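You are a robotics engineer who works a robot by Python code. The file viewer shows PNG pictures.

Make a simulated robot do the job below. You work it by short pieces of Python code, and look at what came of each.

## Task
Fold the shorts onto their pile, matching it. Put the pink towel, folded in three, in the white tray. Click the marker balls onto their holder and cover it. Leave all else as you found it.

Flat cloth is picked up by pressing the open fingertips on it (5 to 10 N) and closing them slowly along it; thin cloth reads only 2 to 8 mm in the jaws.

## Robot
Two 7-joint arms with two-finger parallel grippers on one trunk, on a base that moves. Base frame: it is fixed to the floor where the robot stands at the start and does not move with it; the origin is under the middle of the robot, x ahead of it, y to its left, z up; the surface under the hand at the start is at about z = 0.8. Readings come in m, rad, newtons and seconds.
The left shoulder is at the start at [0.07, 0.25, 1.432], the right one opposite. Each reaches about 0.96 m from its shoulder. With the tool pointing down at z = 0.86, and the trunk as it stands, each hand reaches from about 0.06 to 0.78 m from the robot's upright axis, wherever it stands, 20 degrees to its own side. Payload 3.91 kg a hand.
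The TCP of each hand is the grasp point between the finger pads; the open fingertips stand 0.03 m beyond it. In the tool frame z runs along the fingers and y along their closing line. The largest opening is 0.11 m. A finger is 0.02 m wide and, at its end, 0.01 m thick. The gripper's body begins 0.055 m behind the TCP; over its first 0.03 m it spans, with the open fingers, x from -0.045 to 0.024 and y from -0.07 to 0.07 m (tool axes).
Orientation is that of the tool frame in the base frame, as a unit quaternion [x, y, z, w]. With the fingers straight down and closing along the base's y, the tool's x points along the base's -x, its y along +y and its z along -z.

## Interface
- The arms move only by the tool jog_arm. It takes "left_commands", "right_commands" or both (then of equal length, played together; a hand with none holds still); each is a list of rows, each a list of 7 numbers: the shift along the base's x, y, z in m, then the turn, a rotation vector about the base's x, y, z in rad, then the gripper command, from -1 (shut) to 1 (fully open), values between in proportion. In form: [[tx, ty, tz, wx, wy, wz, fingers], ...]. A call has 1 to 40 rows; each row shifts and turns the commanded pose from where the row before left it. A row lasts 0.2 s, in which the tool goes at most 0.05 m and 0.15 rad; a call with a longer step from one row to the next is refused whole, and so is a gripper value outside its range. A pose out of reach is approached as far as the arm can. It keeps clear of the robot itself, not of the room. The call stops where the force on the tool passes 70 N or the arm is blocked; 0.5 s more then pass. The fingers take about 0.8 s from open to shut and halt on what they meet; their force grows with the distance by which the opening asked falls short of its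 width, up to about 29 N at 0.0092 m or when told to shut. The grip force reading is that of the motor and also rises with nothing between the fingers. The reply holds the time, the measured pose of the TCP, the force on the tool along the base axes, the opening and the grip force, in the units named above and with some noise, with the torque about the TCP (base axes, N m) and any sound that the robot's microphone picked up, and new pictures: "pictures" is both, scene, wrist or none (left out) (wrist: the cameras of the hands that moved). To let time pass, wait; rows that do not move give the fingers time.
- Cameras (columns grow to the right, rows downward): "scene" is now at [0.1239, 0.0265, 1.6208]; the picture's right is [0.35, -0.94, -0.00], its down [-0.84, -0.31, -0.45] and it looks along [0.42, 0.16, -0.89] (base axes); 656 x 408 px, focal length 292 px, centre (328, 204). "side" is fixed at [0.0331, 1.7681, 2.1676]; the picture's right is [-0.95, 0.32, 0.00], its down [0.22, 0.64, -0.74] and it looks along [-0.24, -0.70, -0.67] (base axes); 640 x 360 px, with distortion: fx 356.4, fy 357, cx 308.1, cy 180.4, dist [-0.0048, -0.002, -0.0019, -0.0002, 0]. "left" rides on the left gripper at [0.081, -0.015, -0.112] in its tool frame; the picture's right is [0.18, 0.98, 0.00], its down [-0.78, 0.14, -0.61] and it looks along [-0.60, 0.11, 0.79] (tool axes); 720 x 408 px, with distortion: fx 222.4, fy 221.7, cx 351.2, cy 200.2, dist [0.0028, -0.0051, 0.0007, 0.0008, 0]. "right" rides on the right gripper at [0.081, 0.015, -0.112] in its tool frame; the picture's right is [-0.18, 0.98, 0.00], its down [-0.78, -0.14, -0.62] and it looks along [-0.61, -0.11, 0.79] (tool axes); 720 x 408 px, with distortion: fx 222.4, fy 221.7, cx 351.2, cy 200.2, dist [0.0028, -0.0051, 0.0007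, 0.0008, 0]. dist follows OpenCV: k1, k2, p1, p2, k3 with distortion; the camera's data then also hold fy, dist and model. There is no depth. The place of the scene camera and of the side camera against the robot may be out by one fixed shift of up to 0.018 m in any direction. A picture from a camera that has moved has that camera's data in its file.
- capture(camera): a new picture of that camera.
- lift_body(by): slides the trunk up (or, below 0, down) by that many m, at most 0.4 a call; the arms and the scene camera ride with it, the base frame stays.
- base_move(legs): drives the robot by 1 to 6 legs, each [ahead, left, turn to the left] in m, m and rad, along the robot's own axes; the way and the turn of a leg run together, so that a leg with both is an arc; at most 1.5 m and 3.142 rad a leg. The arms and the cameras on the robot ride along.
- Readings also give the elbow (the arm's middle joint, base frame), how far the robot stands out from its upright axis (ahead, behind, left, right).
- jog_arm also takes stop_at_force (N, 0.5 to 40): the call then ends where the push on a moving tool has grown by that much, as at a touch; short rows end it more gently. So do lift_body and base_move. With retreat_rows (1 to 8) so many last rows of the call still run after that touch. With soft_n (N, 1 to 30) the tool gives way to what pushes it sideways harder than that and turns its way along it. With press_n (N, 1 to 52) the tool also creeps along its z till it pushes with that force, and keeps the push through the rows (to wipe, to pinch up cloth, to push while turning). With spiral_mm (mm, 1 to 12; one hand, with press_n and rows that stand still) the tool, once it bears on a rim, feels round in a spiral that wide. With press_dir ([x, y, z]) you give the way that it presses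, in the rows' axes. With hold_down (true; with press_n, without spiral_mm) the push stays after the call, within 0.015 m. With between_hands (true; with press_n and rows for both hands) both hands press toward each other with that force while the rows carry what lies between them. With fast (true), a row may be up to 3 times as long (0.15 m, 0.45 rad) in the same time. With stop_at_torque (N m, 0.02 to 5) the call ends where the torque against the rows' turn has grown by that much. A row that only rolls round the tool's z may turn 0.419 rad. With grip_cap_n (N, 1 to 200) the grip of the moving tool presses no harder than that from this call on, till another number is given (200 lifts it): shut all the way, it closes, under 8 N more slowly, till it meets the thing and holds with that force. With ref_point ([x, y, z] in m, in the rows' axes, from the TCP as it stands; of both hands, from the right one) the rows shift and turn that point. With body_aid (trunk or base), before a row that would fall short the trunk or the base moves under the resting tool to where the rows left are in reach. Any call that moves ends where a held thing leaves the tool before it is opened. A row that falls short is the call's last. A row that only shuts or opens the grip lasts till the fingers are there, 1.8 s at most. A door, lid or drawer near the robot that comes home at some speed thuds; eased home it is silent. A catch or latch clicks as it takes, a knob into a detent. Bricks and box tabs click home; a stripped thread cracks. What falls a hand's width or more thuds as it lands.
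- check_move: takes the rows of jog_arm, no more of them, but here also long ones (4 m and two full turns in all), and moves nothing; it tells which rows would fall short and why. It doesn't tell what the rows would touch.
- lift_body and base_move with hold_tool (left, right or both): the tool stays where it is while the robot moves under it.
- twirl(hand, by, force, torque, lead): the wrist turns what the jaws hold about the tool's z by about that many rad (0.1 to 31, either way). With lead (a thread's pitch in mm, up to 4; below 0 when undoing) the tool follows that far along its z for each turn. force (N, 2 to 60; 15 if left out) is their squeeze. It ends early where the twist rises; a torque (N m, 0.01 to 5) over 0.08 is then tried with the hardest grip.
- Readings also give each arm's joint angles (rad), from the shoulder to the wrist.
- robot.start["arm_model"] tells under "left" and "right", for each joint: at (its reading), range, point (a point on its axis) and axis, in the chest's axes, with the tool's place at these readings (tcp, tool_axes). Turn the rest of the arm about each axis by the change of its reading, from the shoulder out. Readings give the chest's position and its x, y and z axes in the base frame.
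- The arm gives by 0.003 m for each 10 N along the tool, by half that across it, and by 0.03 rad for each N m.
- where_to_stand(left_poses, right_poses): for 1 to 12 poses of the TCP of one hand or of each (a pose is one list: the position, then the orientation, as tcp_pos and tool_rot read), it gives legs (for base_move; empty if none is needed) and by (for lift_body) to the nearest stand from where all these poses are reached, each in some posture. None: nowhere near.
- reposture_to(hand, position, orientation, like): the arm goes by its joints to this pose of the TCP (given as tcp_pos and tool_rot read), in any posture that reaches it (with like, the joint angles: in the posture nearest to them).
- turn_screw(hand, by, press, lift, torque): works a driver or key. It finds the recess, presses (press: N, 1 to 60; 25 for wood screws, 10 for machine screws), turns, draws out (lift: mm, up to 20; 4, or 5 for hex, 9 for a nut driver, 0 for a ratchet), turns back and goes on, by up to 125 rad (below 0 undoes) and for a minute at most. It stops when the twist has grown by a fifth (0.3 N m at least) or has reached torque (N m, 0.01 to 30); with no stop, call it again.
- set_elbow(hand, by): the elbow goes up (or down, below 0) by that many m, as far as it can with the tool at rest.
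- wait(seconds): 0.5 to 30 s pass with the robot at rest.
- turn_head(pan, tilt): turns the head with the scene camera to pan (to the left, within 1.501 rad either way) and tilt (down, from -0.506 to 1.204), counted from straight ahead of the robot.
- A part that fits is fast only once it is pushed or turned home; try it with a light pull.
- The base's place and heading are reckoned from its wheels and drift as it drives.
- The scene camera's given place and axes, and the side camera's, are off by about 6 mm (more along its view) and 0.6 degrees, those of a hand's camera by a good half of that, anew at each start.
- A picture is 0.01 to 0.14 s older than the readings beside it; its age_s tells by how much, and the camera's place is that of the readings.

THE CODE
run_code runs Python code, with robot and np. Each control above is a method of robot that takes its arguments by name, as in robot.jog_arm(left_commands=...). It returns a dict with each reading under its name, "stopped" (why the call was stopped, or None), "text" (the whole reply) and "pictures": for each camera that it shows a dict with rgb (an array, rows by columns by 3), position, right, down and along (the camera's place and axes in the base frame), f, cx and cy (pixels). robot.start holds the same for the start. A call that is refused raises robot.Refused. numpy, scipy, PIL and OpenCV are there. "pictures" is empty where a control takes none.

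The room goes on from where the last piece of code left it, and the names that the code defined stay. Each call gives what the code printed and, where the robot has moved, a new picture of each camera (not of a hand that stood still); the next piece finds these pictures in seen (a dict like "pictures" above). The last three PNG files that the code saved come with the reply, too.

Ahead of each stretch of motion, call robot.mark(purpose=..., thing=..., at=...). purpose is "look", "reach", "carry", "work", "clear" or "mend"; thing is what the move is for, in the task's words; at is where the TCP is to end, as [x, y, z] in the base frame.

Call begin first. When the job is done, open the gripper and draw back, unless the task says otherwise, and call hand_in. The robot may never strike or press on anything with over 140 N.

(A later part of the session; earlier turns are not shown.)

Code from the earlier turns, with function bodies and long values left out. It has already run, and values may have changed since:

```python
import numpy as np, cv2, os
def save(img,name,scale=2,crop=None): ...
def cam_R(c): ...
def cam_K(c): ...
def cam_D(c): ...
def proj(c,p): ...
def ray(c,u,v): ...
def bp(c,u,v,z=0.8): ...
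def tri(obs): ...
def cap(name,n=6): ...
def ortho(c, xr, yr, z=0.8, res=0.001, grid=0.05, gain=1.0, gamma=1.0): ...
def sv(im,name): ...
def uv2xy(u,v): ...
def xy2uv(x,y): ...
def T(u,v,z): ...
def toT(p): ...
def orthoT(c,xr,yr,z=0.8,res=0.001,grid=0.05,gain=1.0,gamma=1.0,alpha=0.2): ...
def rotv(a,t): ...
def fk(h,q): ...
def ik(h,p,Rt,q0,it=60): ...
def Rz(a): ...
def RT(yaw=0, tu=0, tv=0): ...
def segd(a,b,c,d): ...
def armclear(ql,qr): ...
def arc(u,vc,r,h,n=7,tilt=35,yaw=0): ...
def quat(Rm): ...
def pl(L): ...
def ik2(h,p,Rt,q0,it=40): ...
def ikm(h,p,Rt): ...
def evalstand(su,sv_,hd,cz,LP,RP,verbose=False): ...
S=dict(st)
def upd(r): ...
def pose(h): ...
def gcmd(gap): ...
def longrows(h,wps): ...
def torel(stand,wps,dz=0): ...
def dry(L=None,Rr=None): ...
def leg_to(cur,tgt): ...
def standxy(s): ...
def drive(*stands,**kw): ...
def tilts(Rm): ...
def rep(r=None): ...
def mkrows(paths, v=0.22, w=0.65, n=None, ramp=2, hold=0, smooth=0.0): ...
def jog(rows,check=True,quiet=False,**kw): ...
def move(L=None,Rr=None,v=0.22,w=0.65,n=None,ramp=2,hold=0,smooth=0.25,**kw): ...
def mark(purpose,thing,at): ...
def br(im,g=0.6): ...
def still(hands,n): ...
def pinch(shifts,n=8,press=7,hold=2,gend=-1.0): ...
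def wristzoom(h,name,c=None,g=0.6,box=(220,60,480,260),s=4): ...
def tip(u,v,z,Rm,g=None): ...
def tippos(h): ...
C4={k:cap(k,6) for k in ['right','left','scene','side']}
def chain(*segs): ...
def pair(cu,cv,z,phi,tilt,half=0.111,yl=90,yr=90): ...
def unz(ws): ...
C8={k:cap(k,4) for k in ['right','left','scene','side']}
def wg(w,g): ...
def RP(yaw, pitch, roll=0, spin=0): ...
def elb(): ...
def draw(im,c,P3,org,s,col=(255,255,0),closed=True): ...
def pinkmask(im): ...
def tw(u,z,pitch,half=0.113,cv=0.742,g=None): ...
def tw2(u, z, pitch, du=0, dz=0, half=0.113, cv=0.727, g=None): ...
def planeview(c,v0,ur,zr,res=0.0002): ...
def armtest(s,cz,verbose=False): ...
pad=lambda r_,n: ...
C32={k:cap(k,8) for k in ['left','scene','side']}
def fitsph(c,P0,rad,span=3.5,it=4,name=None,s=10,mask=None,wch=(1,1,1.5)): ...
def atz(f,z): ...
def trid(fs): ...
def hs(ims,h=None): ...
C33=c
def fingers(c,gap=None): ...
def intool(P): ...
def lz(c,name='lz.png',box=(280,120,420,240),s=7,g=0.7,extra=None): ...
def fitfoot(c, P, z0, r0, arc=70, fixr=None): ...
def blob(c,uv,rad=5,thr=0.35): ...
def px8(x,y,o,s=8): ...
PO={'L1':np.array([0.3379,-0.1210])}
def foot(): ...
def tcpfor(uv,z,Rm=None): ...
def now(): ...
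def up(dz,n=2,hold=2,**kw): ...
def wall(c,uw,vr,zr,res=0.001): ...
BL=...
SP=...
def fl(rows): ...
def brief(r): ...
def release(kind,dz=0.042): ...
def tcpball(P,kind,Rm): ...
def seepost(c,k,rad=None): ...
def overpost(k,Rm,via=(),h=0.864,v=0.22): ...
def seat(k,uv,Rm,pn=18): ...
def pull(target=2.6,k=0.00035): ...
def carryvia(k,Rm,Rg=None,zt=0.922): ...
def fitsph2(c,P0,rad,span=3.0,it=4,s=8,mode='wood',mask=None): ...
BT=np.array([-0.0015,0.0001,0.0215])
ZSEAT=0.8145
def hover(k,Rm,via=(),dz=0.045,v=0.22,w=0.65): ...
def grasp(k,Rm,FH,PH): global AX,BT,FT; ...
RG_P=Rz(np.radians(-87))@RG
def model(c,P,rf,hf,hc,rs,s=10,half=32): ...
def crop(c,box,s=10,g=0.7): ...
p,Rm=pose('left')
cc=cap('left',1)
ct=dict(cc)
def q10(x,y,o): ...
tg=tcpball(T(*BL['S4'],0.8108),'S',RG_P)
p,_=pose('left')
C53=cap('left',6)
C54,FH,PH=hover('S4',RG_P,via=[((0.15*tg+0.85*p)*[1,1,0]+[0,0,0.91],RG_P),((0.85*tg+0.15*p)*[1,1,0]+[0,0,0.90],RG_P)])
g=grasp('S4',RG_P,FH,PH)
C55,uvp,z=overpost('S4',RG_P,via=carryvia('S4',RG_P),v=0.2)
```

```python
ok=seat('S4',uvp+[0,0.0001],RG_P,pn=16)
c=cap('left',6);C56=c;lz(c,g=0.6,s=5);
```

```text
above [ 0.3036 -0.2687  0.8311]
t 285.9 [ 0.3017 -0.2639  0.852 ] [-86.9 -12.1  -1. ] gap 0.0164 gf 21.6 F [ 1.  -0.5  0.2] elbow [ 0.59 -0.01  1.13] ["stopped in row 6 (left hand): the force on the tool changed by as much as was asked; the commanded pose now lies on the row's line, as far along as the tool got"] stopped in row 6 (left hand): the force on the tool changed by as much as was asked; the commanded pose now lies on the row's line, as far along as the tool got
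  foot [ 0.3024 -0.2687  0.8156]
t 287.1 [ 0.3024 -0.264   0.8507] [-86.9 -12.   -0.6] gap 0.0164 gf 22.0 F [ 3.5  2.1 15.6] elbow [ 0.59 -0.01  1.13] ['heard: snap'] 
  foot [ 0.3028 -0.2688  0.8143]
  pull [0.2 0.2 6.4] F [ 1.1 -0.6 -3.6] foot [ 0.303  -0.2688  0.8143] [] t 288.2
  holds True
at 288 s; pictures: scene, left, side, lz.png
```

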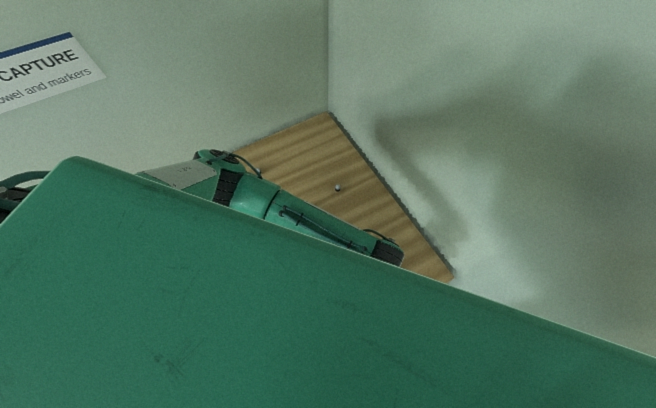

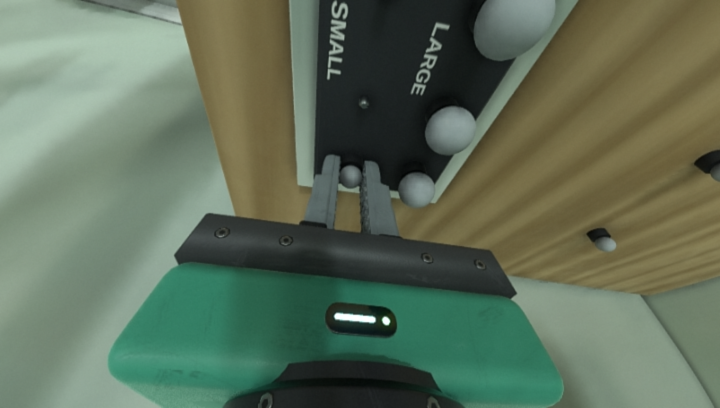

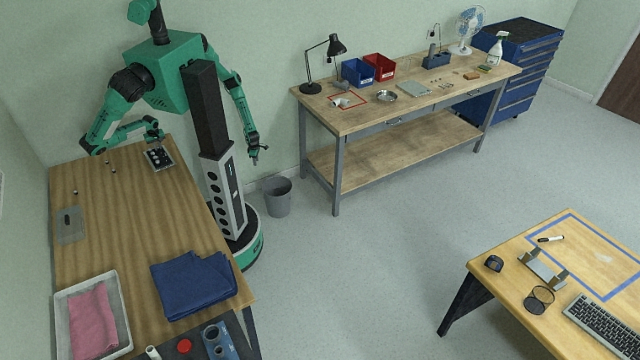

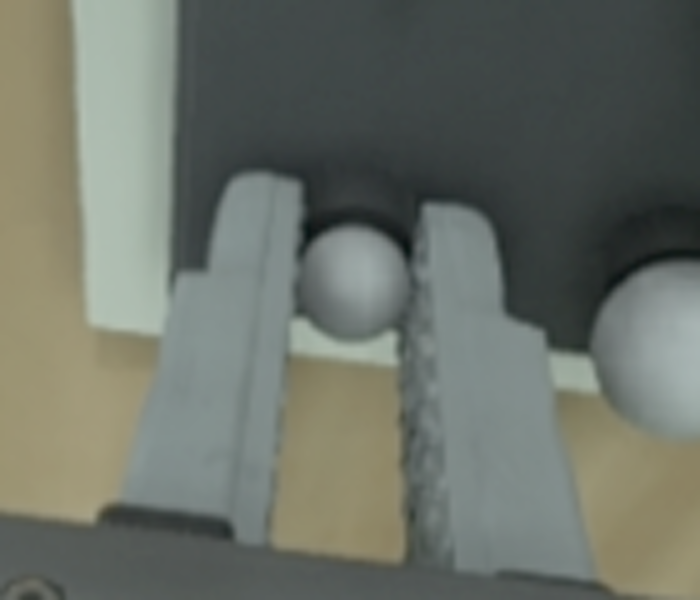

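```python
PO['S4']=foot()[:2]
def fetch(k,pk,Rm):
    tg=tcpball(T(*BL[k],0.8108),'S',Rm);p,_=pose('left')
    release('S');c0=cap('left',6)
    c,FH,PH=hover(k,Rm,via=[((0.12*tg+0.88*p)*[1,1,0]+[0,0,0.908],Rm),((0.85*tg+0.15*p)*[1,1,0]+[0,0,0.90],Rm)])
    assert FH['mad']<0.25 and np.linalg.norm(toT(PH)[:2]-BL[k])<0.008
    g=grasp(k,Rm,FH,PH)
    assert 0.012<S['left_finger_gap']<0.019
    c2,uvp,z=overpost(pk,Rm,via=carryvia(pk,Rm),v=0.21)
    sv(hs([lz(c0,None,g=0.6),FH['im'],g[3]['im'],z],380),'a.png')
    return (c0,c,g,c2),uvp
for i in range(3): PO['S%d'%(i+1)]+=[0.0008,-0.0007]
D3,uvp=fetch('S3','S3',RG_P)
```

```text
t 290.7 [ 0.3026 -0.264   0.8937] [-86.9 -11.8  -0.7] gap 0.0263 gf 0.0 F [-0.  -0.2  0. ] elbow [ 0.6  -0.01  1.14] [] 
t 294.1 [ 0.6003 -0.3066  0.877 ] [-87.  -11.8  -0.6] gap 0.0364 gf 0.1 F [-0.1  0.1  0.1] elbow [0.69 0.05 1.23] [] 
S3 [ 0.6001 -0.3124  0.8108] dia 0.016 mad 0.11 tool [ 0.0079 -0.0005  0.066 ]
t 295.5 [ 0.5997 -0.3084  0.8346] [-87.  -12.2  -0.5] gap 0.0294 gf 0.1 F [ 0.2 -0.   0.2] elbow [0.68 0.04 1.21] [] 
  tri [ 0.6001 -0.3114  0.8122] [np.float64(0.14), np.float64(0.14)] dia 0.0156 tool [0.0018 0.0003 0.0225] mad 0.09
t 297.0 [ 0.5998 -0.3072  0.8324] [-87.  -12.3  -0.7] gap 0.0161 gf 21.9 F [ 0.1 -0.1  0.1] elbow [0.68 0.04 1.21] [] 
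  held [-0.0007 -0.0003  0.0215] BT [-0.0003  0.0001  0.0214] FT [0.0032 0.0001 0.0371] uv [349.06 176.39]
t 299.7 [ 0.2988 -0.2164  0.9012] [-87.  -12.   -0.4] gap 0.0161 gf 22.0 F [ 0.2  0.1 -0.1] elbow [0.61 0.02 1.14] [] 
  post S3 [ 0.2993 -0.2206] off [0.2 0.4] foot [ 0.299  -0.221   0.8643] ball uv [349.59 176.67]
at 300 s; pictures: scene, left, side, a.png
```

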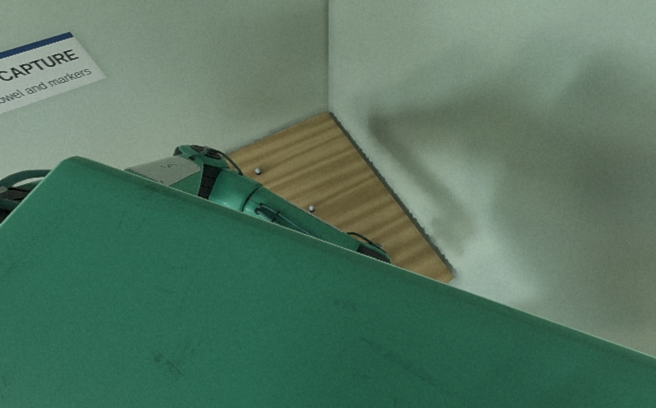

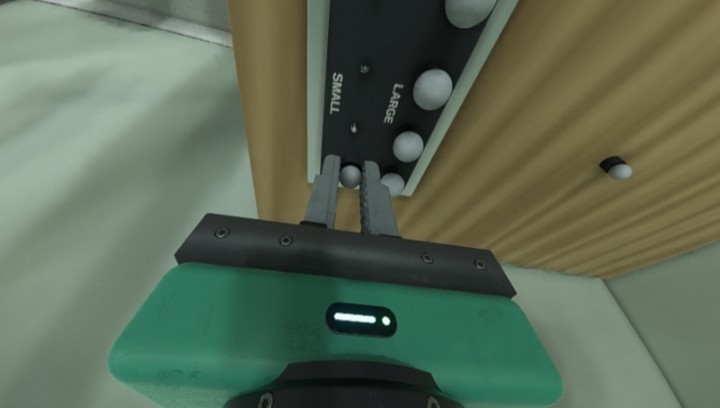

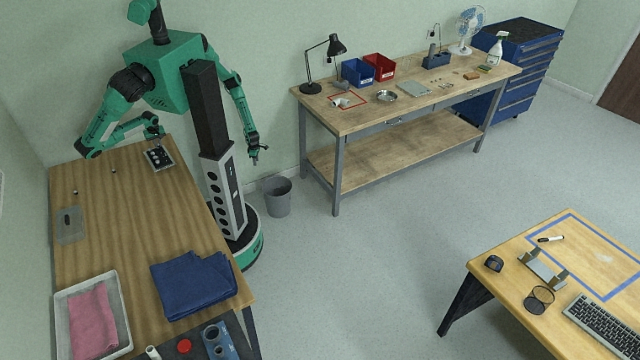

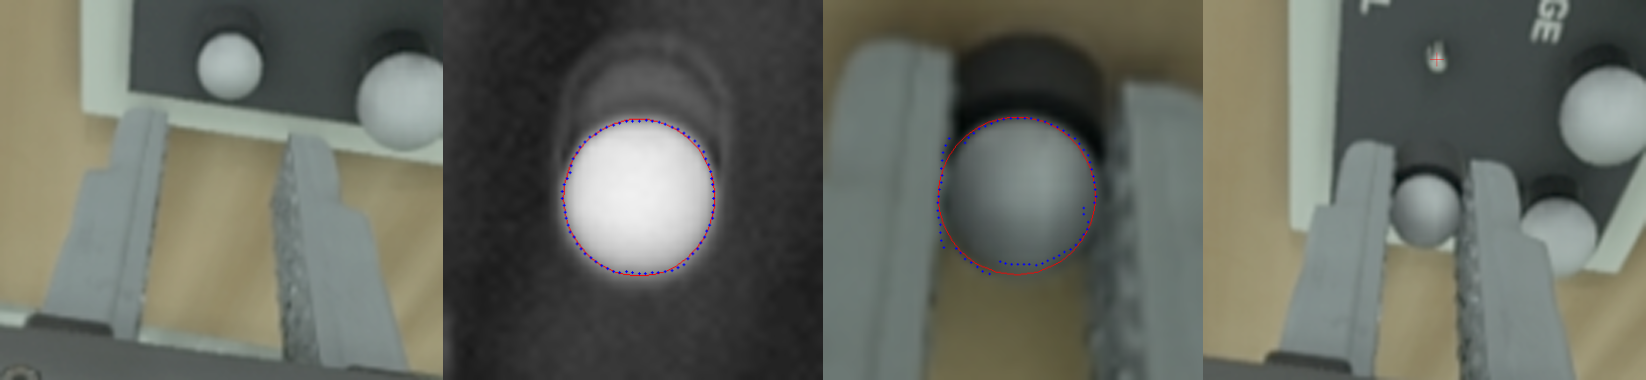

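```python
ok=seat('S3',uvp+[0,0.0002],RG_P,pn=16)
if ok:
    PO['S3']=foot()[:2]
    D2,uvp=fetch('S2','S2',RG_P)
```

```text
above [ 0.2996 -0.2204  0.8312]
t 303.1 [ 0.2989 -0.2156  0.8533] [-87.1 -12.   -0.7] gap 0.0164 gf 22.1 F [-0.7  1.   0. ] elbow [0.6  0.02 1.13] ["stopped in row 6 (left hand): the force on the tool changed by as much as was asked; the commanded pose now lies on the row's line, as far along as the tool got"] stopped in row 6 (left hand): the force on the tool changed by as much as was asked; the commanded pose now lies on the row's line, as far along as the tool got
  foot [ 0.2993 -0.2202  0.8164]
t 304.5 [ 0.2986 -0.2151  0.8515] [-87.1 -12.2  -0.7] gap 0.0164 gf 22.2 F [ 0.7  3.5 15.8] elbow [0.6  0.02 1.13] ['heard: snap'] 
  foot [ 0.2989 -0.2198  0.8146]
  pull [0.  0.3 6.5] F [-1.4  1.  -1.6] foot [ 0.299  -0.2197  0.8146] [] t 305.5
  holds True
t 307.0 [ 0.2999 -0.2157  0.8942] [-87.  -11.9  -0.8] gap 0.0263 gf 0.1 F [0.  0.1 0.1] elbow [0.61 0.02 1.14] [] 
t 309.8 [ 0.5776 -0.1995  0.8765] [-87.1 -12.   -0.7] gap 0.0364 gf 0.0 F [ 0.1 -0.   0.1] elbow [0.71 0.13 1.25] [] 
S2 [ 0.5776 -0.206   0.8108] dia 0.0161 mad 0.1 tool [ 0.0073 -0.0005  0.0656]
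t 311.6 [ 0.5768 -0.202   0.8352] [-87.  -11.8  -0.7] gap 0.0273 gf 0.1 F [0.  0.1 0.1] elbow [0.7  0.12 1.23] [] 
  tri [ 0.5775 -0.2051  0.8121] [np.float64(0.07), np.float64(0.07)] dia 0.0158 tool [0.0017 0.0005 0.0232] mad 0.1
t 312.7 [ 0.5776 -0.201   0.8325] [-87.  -12.   -0.3] gap 0.0164 gf 17.3 F [0.  0.2 0.2] elbow [0.7  0.12 1.23] [] 
  held [0.0003 0.     0.0214] BT [-0.0002  0.0001  0.0215] FT [0.0032 0.0002 0.0372] uv [350.08 175.15]
t 315.5 [ 0.2944 -0.1687  0.9009] [-87.  -12.   -0.7] gap 0.0164 gf 21.7 F [0.2 0.2 0.1] elbow [0.61 0.05 1.13] [] 
  post S2 [ 0.2954 -0.1731] off [0.1 0.1] foot [ 0.2949 -0.1733  0.8639] ball uv [349.66 176.1 ]
at 316 s; pictures: scene, left, side, a.png
```

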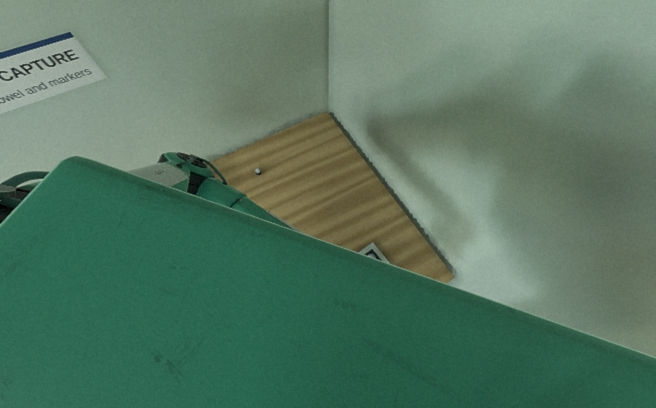

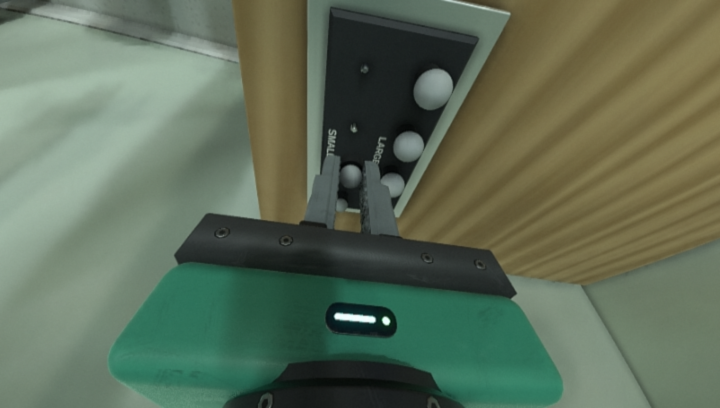

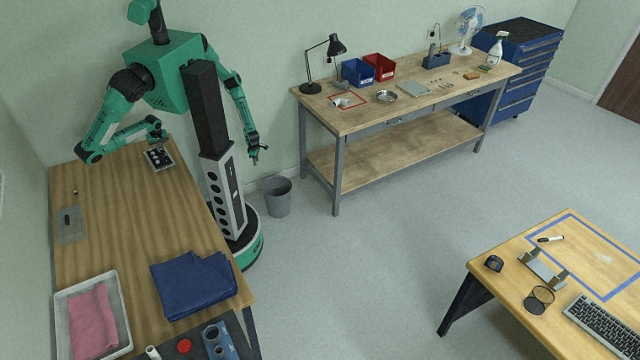

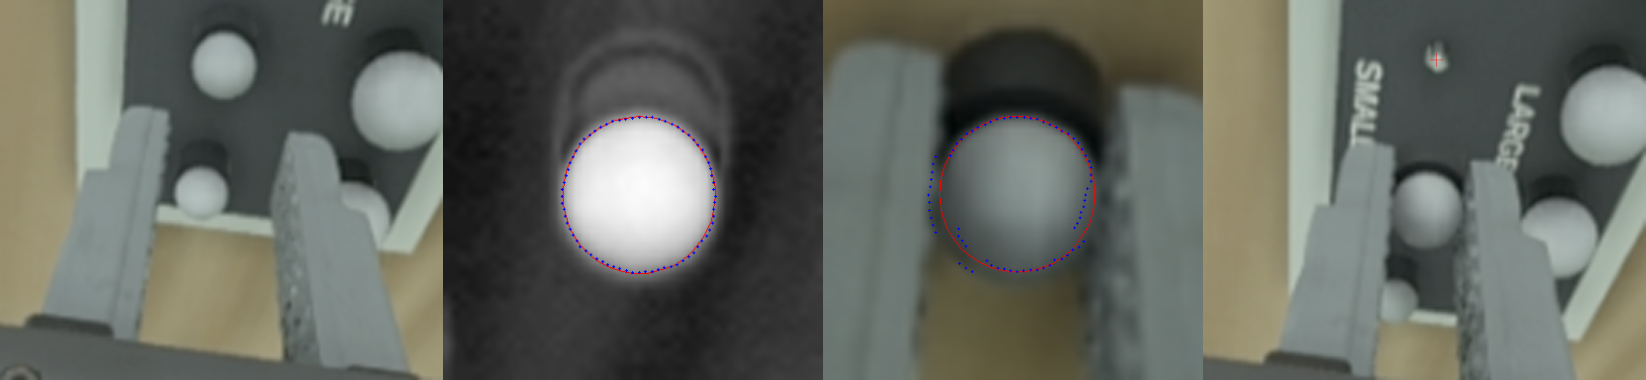

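```python
BL['S1']=(0.7855,-0.118)
ok=seat('S2',uvp+[0,0.0003],RG_P,pn=16)
if ok:
    PO['S2']=foot()[:2]
    D1,uvp=fetch('S1','S1',RG_P)
```

```text
above [ 0.2954 -0.1724  0.8314]
t 319.0 [ 0.2954 -0.1683  0.8533] [-87.  -11.9  -0.7] gap 0.0164 gf 21.4 F [-0.5 -0.   1.2] elbow [0.6  0.06 1.12] ["stopped in row 6 (left hand): the force on the tool changed by as much as was asked; the commanded pose now lies on the row's line, as far along as the tool got"] stopped in row 6 (left hand): the force on the tool changed by as much as was asked; the commanded pose now lies on the row's line, as far along as the tool got
  foot [ 0.2959 -0.1729  0.8163]
t 320.1 [ 0.2951 -0.1681  0.8517] [-87.  -12.   -0.7] gap 0.0164 gf 21.6 F [ 1.   2.1 15.3] elbow [0.6  0.06 1.12] ['heard: snap'] 
  foot [ 0.2956 -0.1728  0.8147]
  pull [0.  0.2 6.3] F [-1.7  0.6 -1.4] foot [ 0.2956 -0.1727  0.8147] [] t 321.2
  pull [-0.1  0.   0.5] F [-1.3  1.5 -5.2] foot [ 0.2959 -0.1726  0.8147] [] t 321.9
  holds True
t 324.2 [ 0.2957 -0.168   0.8946] [-87.  -11.9  -0.8] gap 0.0263 gf 0.1 F [0.3 0.  0. ] elbow [0.61 0.06 1.13] [] 
t 328.0 [ 0.7854 -0.1129  0.8774] [-86.9 -12.   -0.4] gap 0.0346 gf 0.0 F [ 0.1 -0.   0. ] elbow [0.73 0.19 1.31] [] 
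S1 [ 0.7869 -0.1199  0.8108] dia 0.0161 mad 0.02 tool [0.0069 0.0014 0.0666]
t 329.4 [ 0.786  -0.116   0.8351] [-86.9 -12.   -0.6] gap 0.0276 gf 0.1 F [0.  0.  0.3] elbow [0.72 0.18 1.29] [] 
  tri [ 0.7867 -0.1186  0.8127] [np.float64(0.01), np.float64(0.01)] dia 0.0158 tool [0.0021 0.0005 0.0225] mad 0.12
t 331.0 [ 0.7867 -0.1152  0.8323] [-87.  -12.1  -0.6] gap 0.0164 gf 21.5 F [0.2 0.1 0.1] elbow [0.72 0.17 1.29] [] 
  held [ 0.0012 -0.0002  0.0208] BT [0.0001 0.0001 0.021 ] FT [0.0035 0.0001 0.0366] uv [350.04 174.46]
t 334.9 [ 0.2897 -0.1216  0.901 ] [-87.1 -11.9  -0.5] gap 0.0164 gf 21.4 F [0.4 0.  0.1] elbow [0.62 0.09 1.13] [] 
  post S1 [ 0.2921 -0.125 ] off [0.7 0.4] foot [ 0.2899 -0.1257  0.8644] ball uv [349.58 175.43]
at 335 s; pictures: scene, left, side, a.png
```

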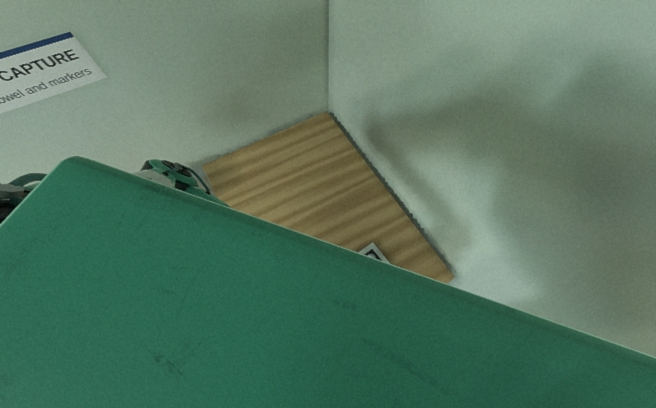

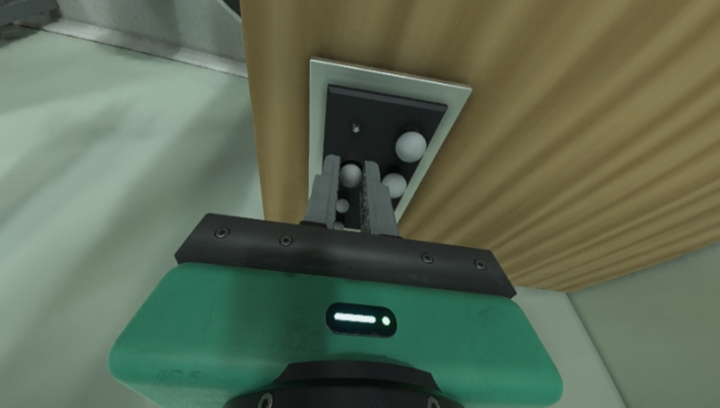

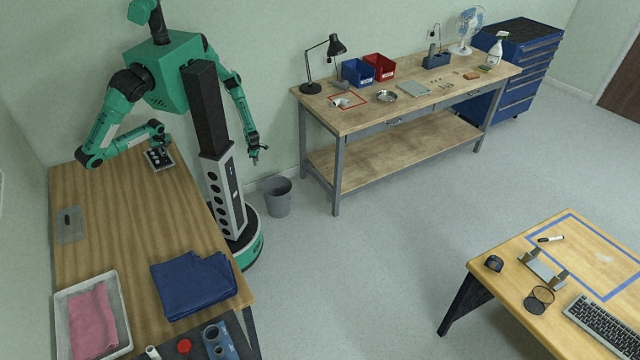

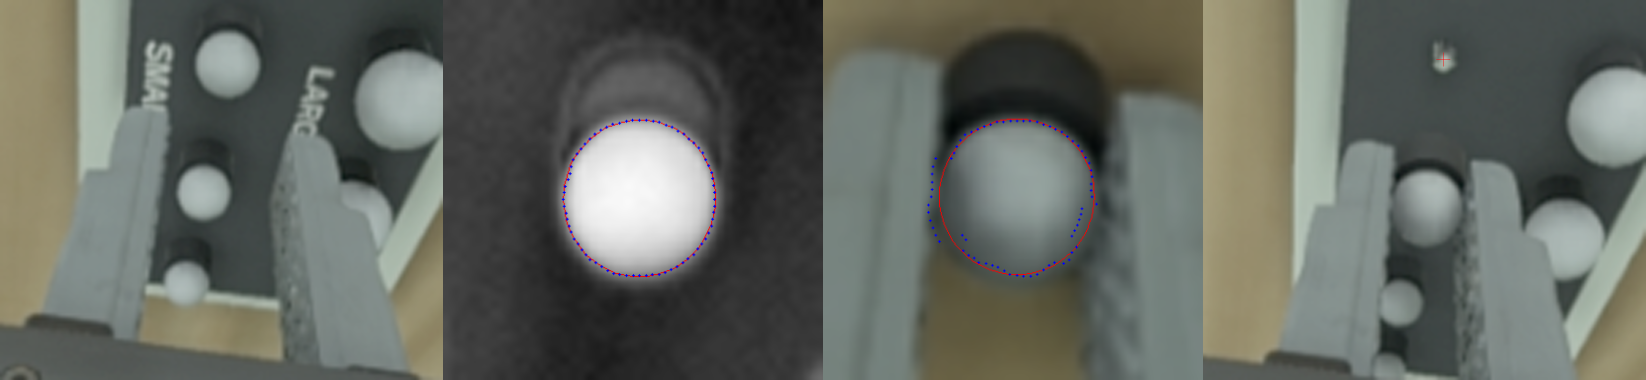

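```python
ok=seat('S1',uvp+[-0.0002,0.0001],RG_P,pn=16)
C60=cap('left',8);PO['S1']=foot()[:2]
ims=[orthoT(c_,(0.72,0.94),(0.0,0.30),z=0.85,res=0.0005,gamma=0.9,grid=0.02,alpha=0.15) for c_ in (C32['left'],C33,C4['left'],C8['left'])]
sv(np.vstack([np.hstack(ims[:2]),np.hstack(ims[2:])]),'a.png')
save(br(C32['left']['rgb'],1.0),'b.png',6,(440,0,660,140))
save(br(C33['rgb'],1.0),'c.png',5,(480,0,720,200))
```

```text
above [ 0.2937 -0.1243  0.8306]
t 337.6 [ 0.2907 -0.1207  0.858 ] [-87.1 -12.2  -0.9] gap 0.0164 gf 21.7 F [ 0.2 -0.   0.1] elbow [0.61 0.09 1.12] ["stopped in row 5 (left hand): the force on the tool changed by as much as was asked; the commanded pose now lies on the row's line, as far along as the tool got"] stopped in row 5 (left hand): the force on the tool changed by as much as was asked; the commanded pose now lies on the row's line, as far along as the tool got
  foot [ 0.2911 -0.125   0.8215]
  NOT DOWN
at 338 s; pictures: scene, left, side, a.png, b.png, c.png
```

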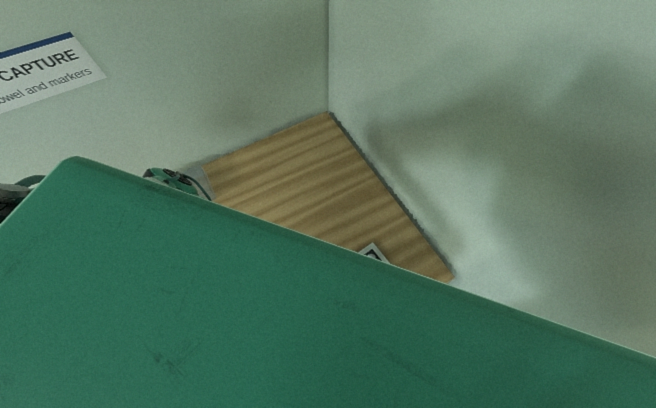

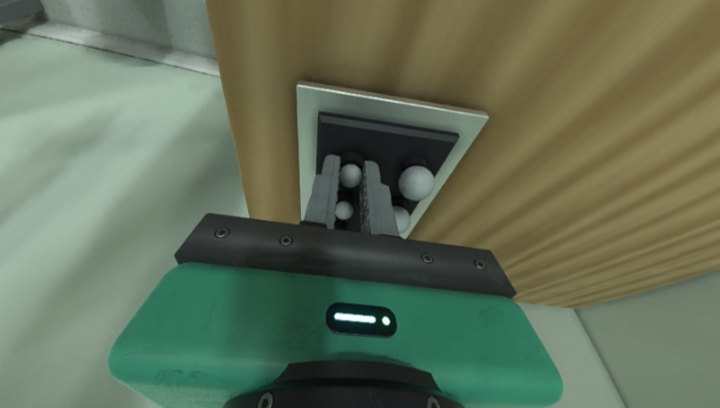

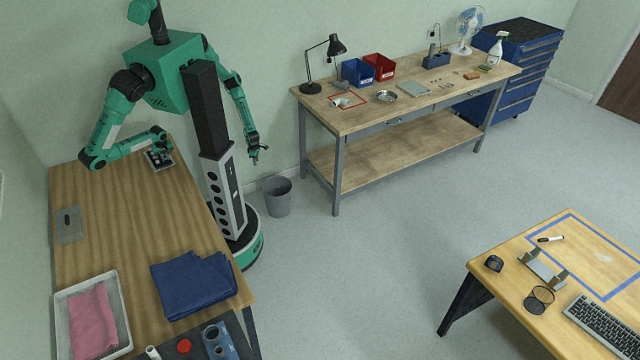

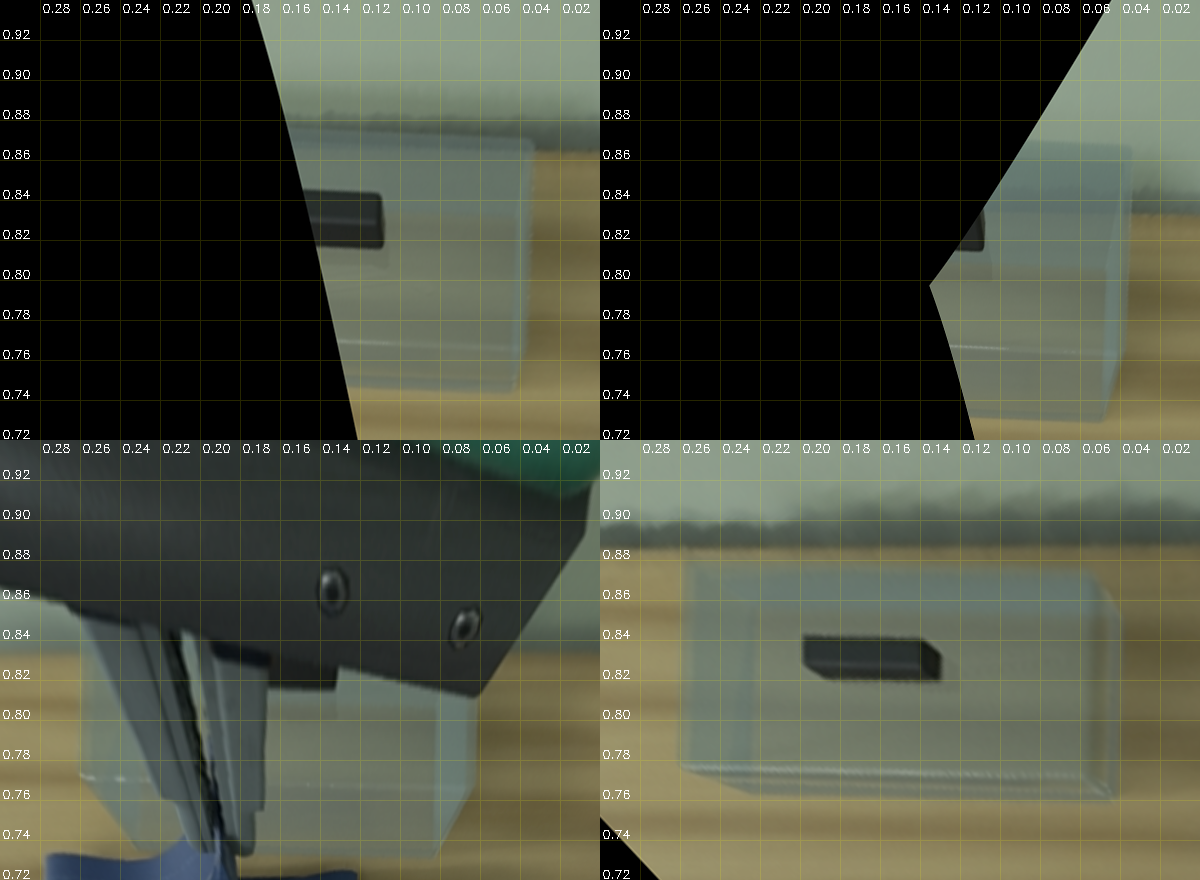

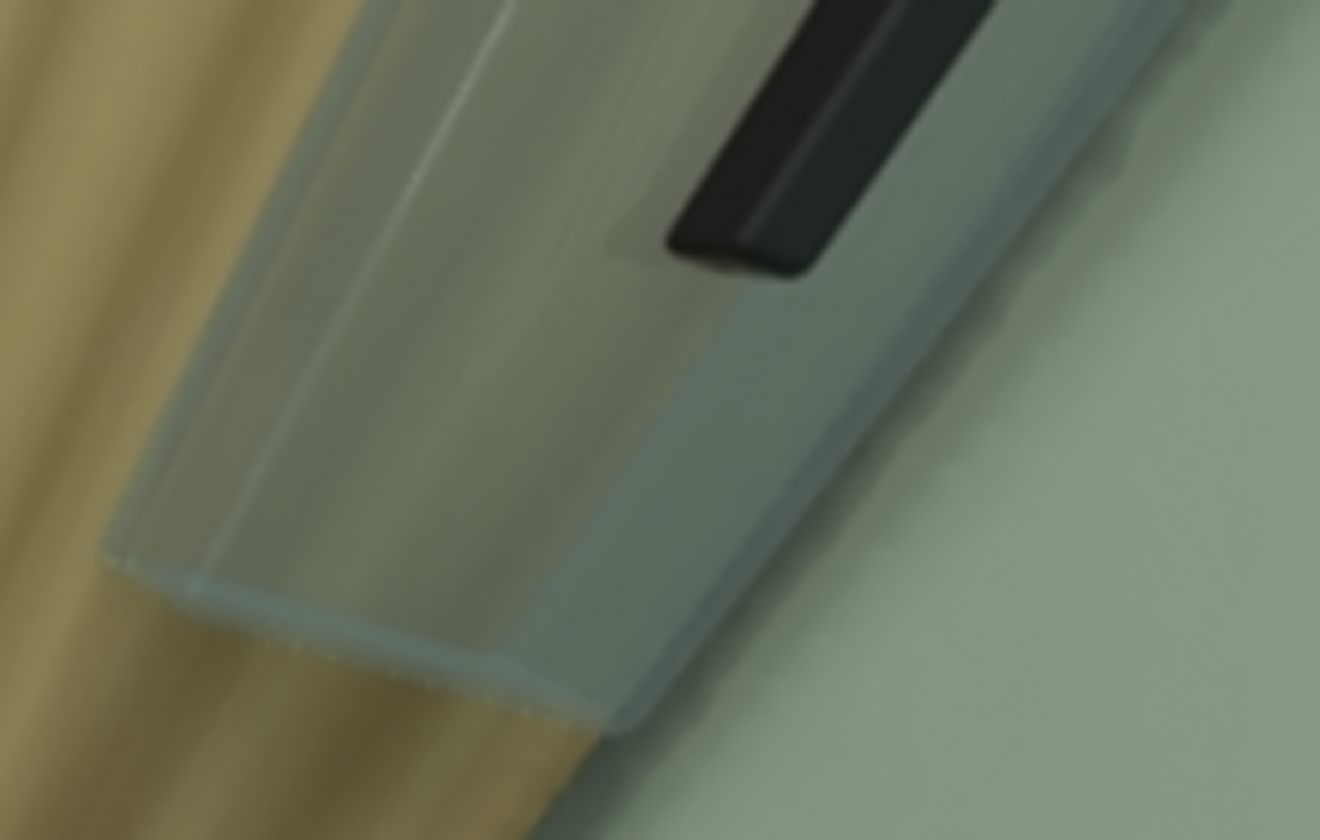

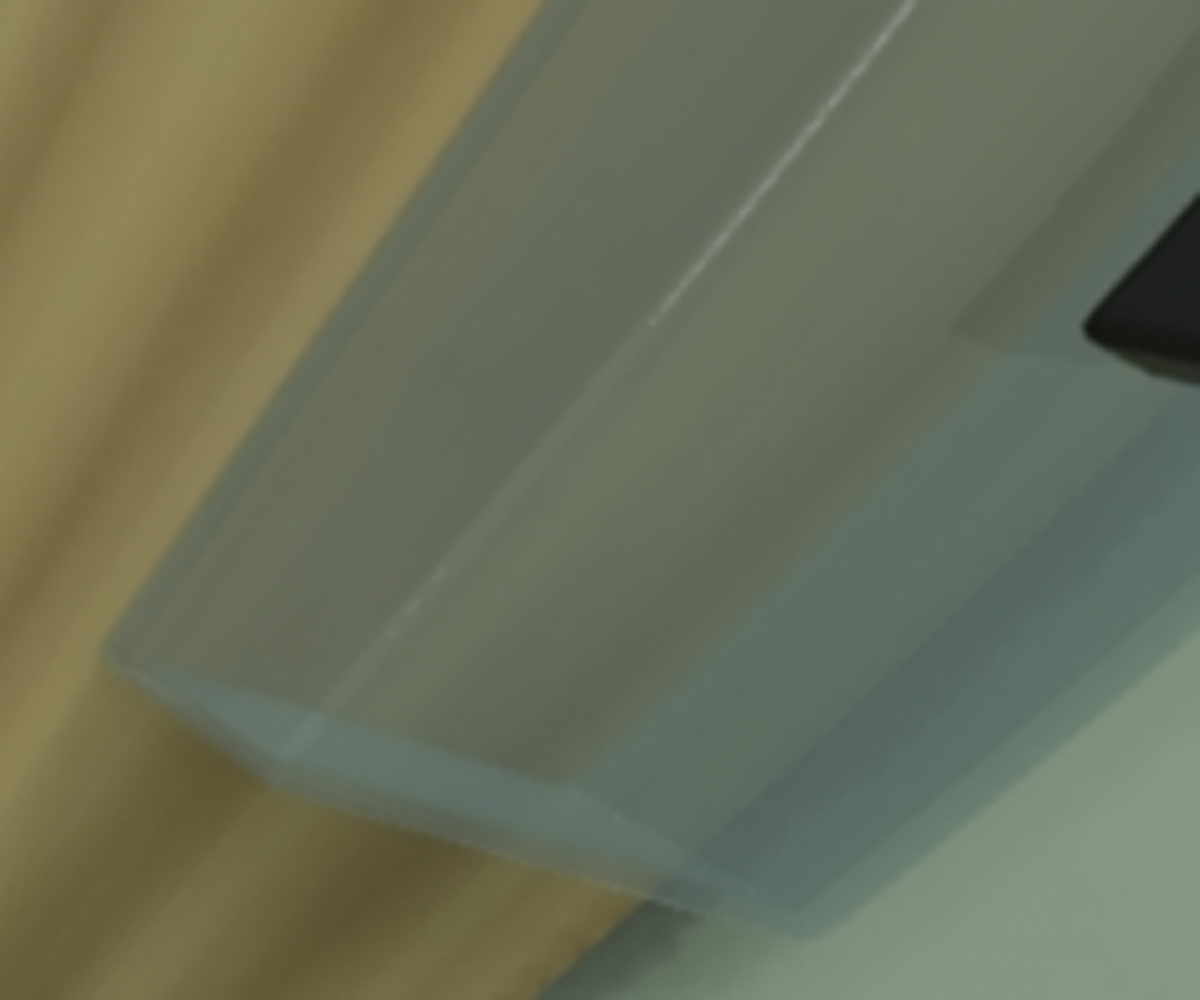

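```python
c=C60;p,Rn=pose('left')
fh=fitsph(c,p+Rn@BT,0.008,span=2.5,mask=lambda d:abs(d[1])>0.5*np.hypot(*d));print('held uv',fh['uv'].round(2),D1[3] is not None)
def nb(c):
    out={}
    for k,uv,zc,rad in(('L1',(0.3385,-0.1213),0.8352,0.0125),('S2',(0.2957,-0.1728),0.8306,0.008)):
        f=fitsph(c,T(*uv,zc),rad,span=3);P=atz(f,zc);out[k]=toT(P)[:2];print('  ',k,toT(P).round(4),round(2*np.linalg.norm(P-f['pos'])*np.sin(f['a']),4),round(f['mad'],2))
    return out
a=nb(C60);b=nb(D1[3])
print('post from L1',a['L1']+[-0.0474,-0.0038],'from S2',a['S2']+[-0.0038,0.0479],'foot',foot())
lz(c,g=0.55,s=6);
```

```text
held uv [349.97 175.45] True
   L1 [ 0.3395 -0.1219  0.8352] 0.0253 0.11
   S2 [ 0.2959 -0.1738  0.8306] 0.016 0.12
   L1 [ 0.3395 -0.1218  0.8352] 0.0253 0.11
   S2 [ 0.2979 -0.1721  0.8306] 0.0233 0.21
post from L1 [ 0.29208178 -0.12568397] from S2 [ 0.29206598 -0.12592662] foot [ 0.29113289 -0.12499064  0.82145356]
at 338 s; pictures: lz.png
```

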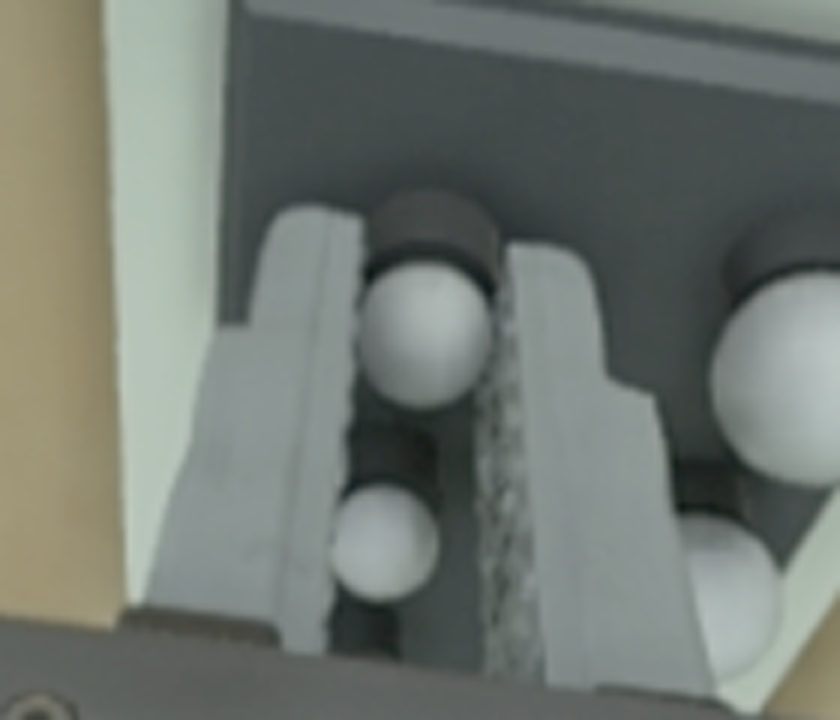

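```python
mark('work','small marker ball',tcpfor((0.292,-0.1252),ZSEAT,RG_P))
e=T(0.0009,-0.0002,0)
r=jog({'left':fl([[e[0],e[1],0,0,0,0,-1]]+[[0,0,-0.0022,0,0,0,-1]]*4)},stop_at_force=6,quiet=True);brief(r);print(foot().round(4))
ok=False
if foot()[2]<ZSEAT+0.0035:
    sn='snap' in r['text']
    r=jog(still(['left'],5),press_n=16,press_dir=[0,0,-1],quiet=True);brief(r);print(foot().round(4))
    if sn or 'snap' in r['text']:
        z0=foot()[2];pull();ok=foot()[2]-z0<0.0005 and S['left_contact_force'][2]<-1.2
print(ok)
C61=cap('left',8);lz(C61,g=0.55,s=5);
```

```text
t 339.1 [ 0.2919 -0.1207  0.8537] [-87.  -12.   -0.9] gap 0.0164 gf 21.6 F [-0.2  0.2  2.3] elbow [0.61 0.1  1.12] ["stopped in row 5 (left hand): the force on the tool changed by as much as was asked; the commanded pose now lies on the row's line, as far along as the tool got"] stopped in row 5 (left hand): the force on the tool changed by as much as was asked; the commanded pose now lies on the row's line, as far along as the tool got
[ 0.2924 -0.1249  0.8171]
t 340.3 [ 0.2917 -0.1206  0.8528] [-87.1 -12.3  -0.9] gap 0.0164 gf 22.0 F [ 1.8  0.9 15.3] elbow [0.6  0.1  1.12] ['heard: snap'] 
[ 0.2922 -0.1249  0.8163]
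  pull [0.1 0.1 6.3] F [-1.4  0.2 -2.1] foot [ 0.2922 -0.125   0.8162] [] t 341.4
True
at 341 s; pictures: scene, left, side, lz.png
```

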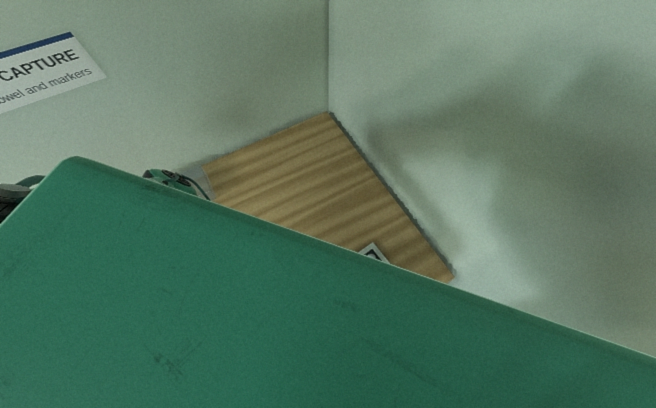

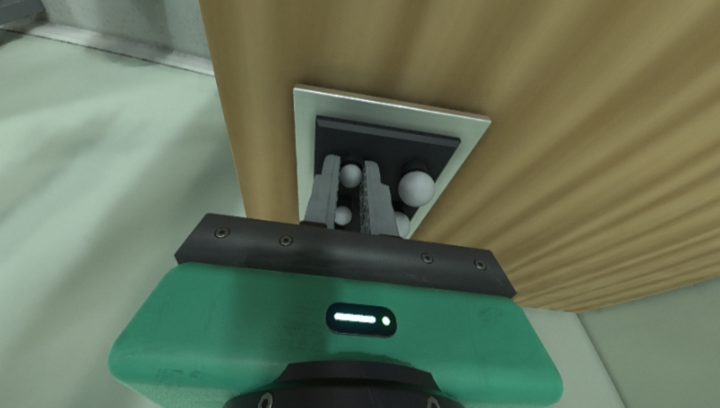

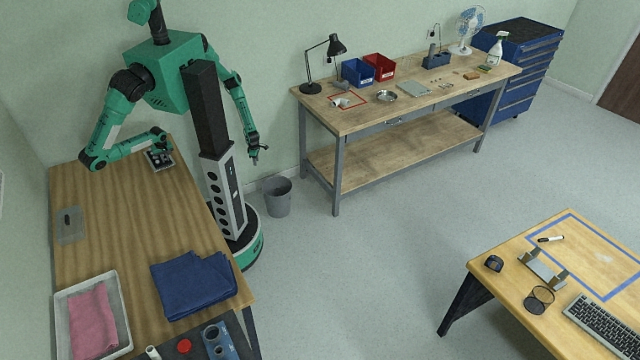

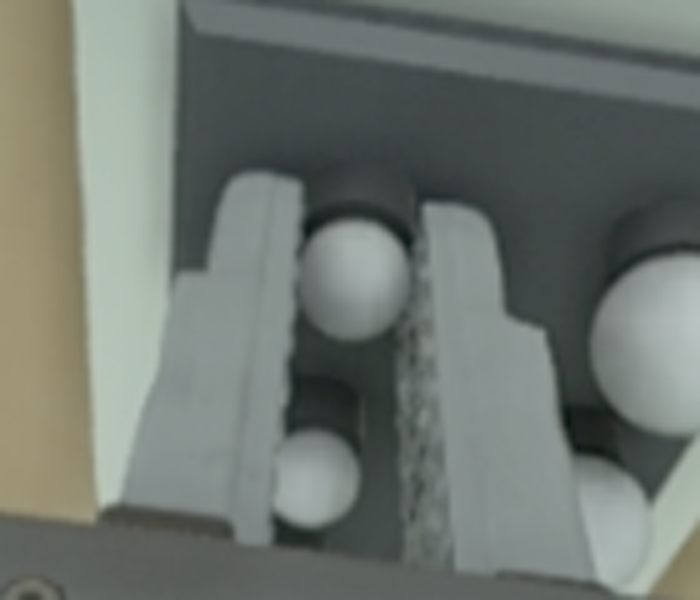

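```python
PO['S1']=foot()[:2]
# cover, from the two earlier pictures
def pxs(x,y,o,s): return ((x+.5)/s-.5+o[0],(y+.5)/s-.5+o[1])
ob={'botNR':[(C32['left'],*pxs(103,556,(440,0),6)),(C33,*pxs(100,657,(480,0),5))],
'topFR':[(C32['left'],*pxs(628,742,(440,0),6)),(C33,*pxs(812,945,(480,0),5))],
'topNR':[(C32['left'],*pxs(185,610,(440,0),6)),(C33,*pxs(272,785,(480,0),5))],
'hNR':[(C32['left'],*pxs(665,245,(440,0),6)),(C33,*pxs(1082,328,(480,0),5))]}
for k,o in ob.items(): P,e=tri(o);print(k,toT(P).round(4),e)
print('handle top',[toT(bp(C32['left'],*pxs(*q,(440,0),6),0.868)).round(4) for q in((738,248),(800,280),(900,0),(1000,0))])
RC=RT(-92.3);p,_=pose('left');tg=T(0.821,0.139,0.884)
via=[((0.12*tg+0.88*p)*[1,1,0]+[0,0,0.925],RG_P),((0.85*tg+0.15*p)*[1,1,0]+[0,0,0.955],RC)]
print(dry(L=[(p+[0,0,0.042],RG_P)]+via+[(tg+[0,0,0.055],RC),(tg,RC),(tg+[0,0,0.08],RC),(T(0.32,-0.1946,0.97),RT(-85.4)),(T(0.32,-0.1946,0.89),RT(-85.4))]))
```

```text
botNR [0.7718 0.0366 0.7935] [[-0.0, 0.0], [0.0, -0.1]]
topFR [0.8761 0.0318 0.8448] [[0.2, -0.2], [-0.4, 0.3]]
topNR [0.768  0.037  0.8467] [[-0.1, 0.1], [0.1, -0.1]]
hNR [0.8178 0.1092 0.848 ] [[-0.0, 0.0], [0.0, -0.0]]
handle top [array([0.8153, 0.1092, 0.868 ]), array([0.8286, 0.1076, 0.868 ]), array([0.8164, 0.141 , 0.868 ]), array([0.8312, 0.1445, 0.868 ])]
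every row is in reach
at 341 s; pictures: scene, side
```

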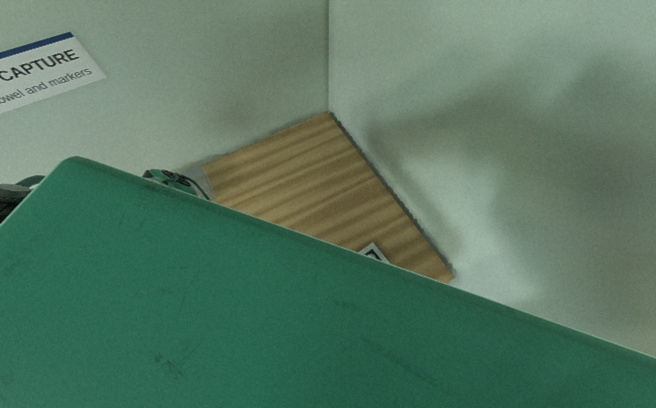

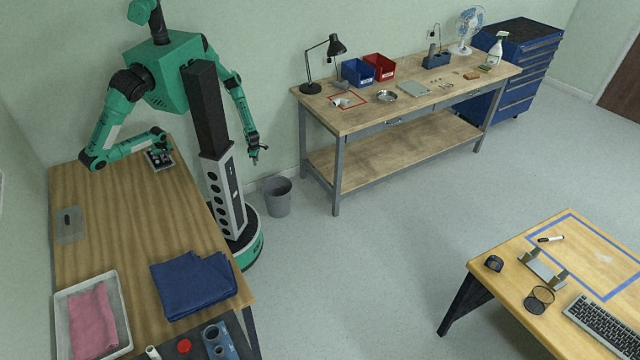

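```python
release('S');C62=cap('left',8)
tg=T(0.826,0.139,0.884);mark('reach','cover',tg);p,_=pose('left')
via=[((0.12*tg+0.88*p)*[1,1,0]+[0,0,0.925],RG_P),((0.85*tg+0.15*p)*[1,1,0]+[0,0,0.955],RC)]
r=move(L=via+[(tg+[0,0,0.055],RC,gcmd(0.045))],v=0.22,hold=1,quiet=True);brief(r)
C63=cap('left',10)
lz(C62,'a.png',box=(270,70,490,240),s=5,g=0.6)
save(br(C63['rgb'],0.9),'b.png',4,(190,0,530,260))
```

```text
t 342.8 [ 0.2911 -0.1208  0.8955] [-87.1 -12.   -0.6] gap 0.0263 gf 0.1 F [0.1 0.1 0. ] elbow [0.61 0.09 1.13] [] 
t 347.1 [0.8263 0.1388 0.9385] [-92.3  -0.1  -0.2] gap 0.0452 gf 0.0 F [ 0.1 -0.1 -0.1] elbow [0.68 0.35 1.4 ] []
at 347 s; pictures: scene, left, side, a.png, b.png
```

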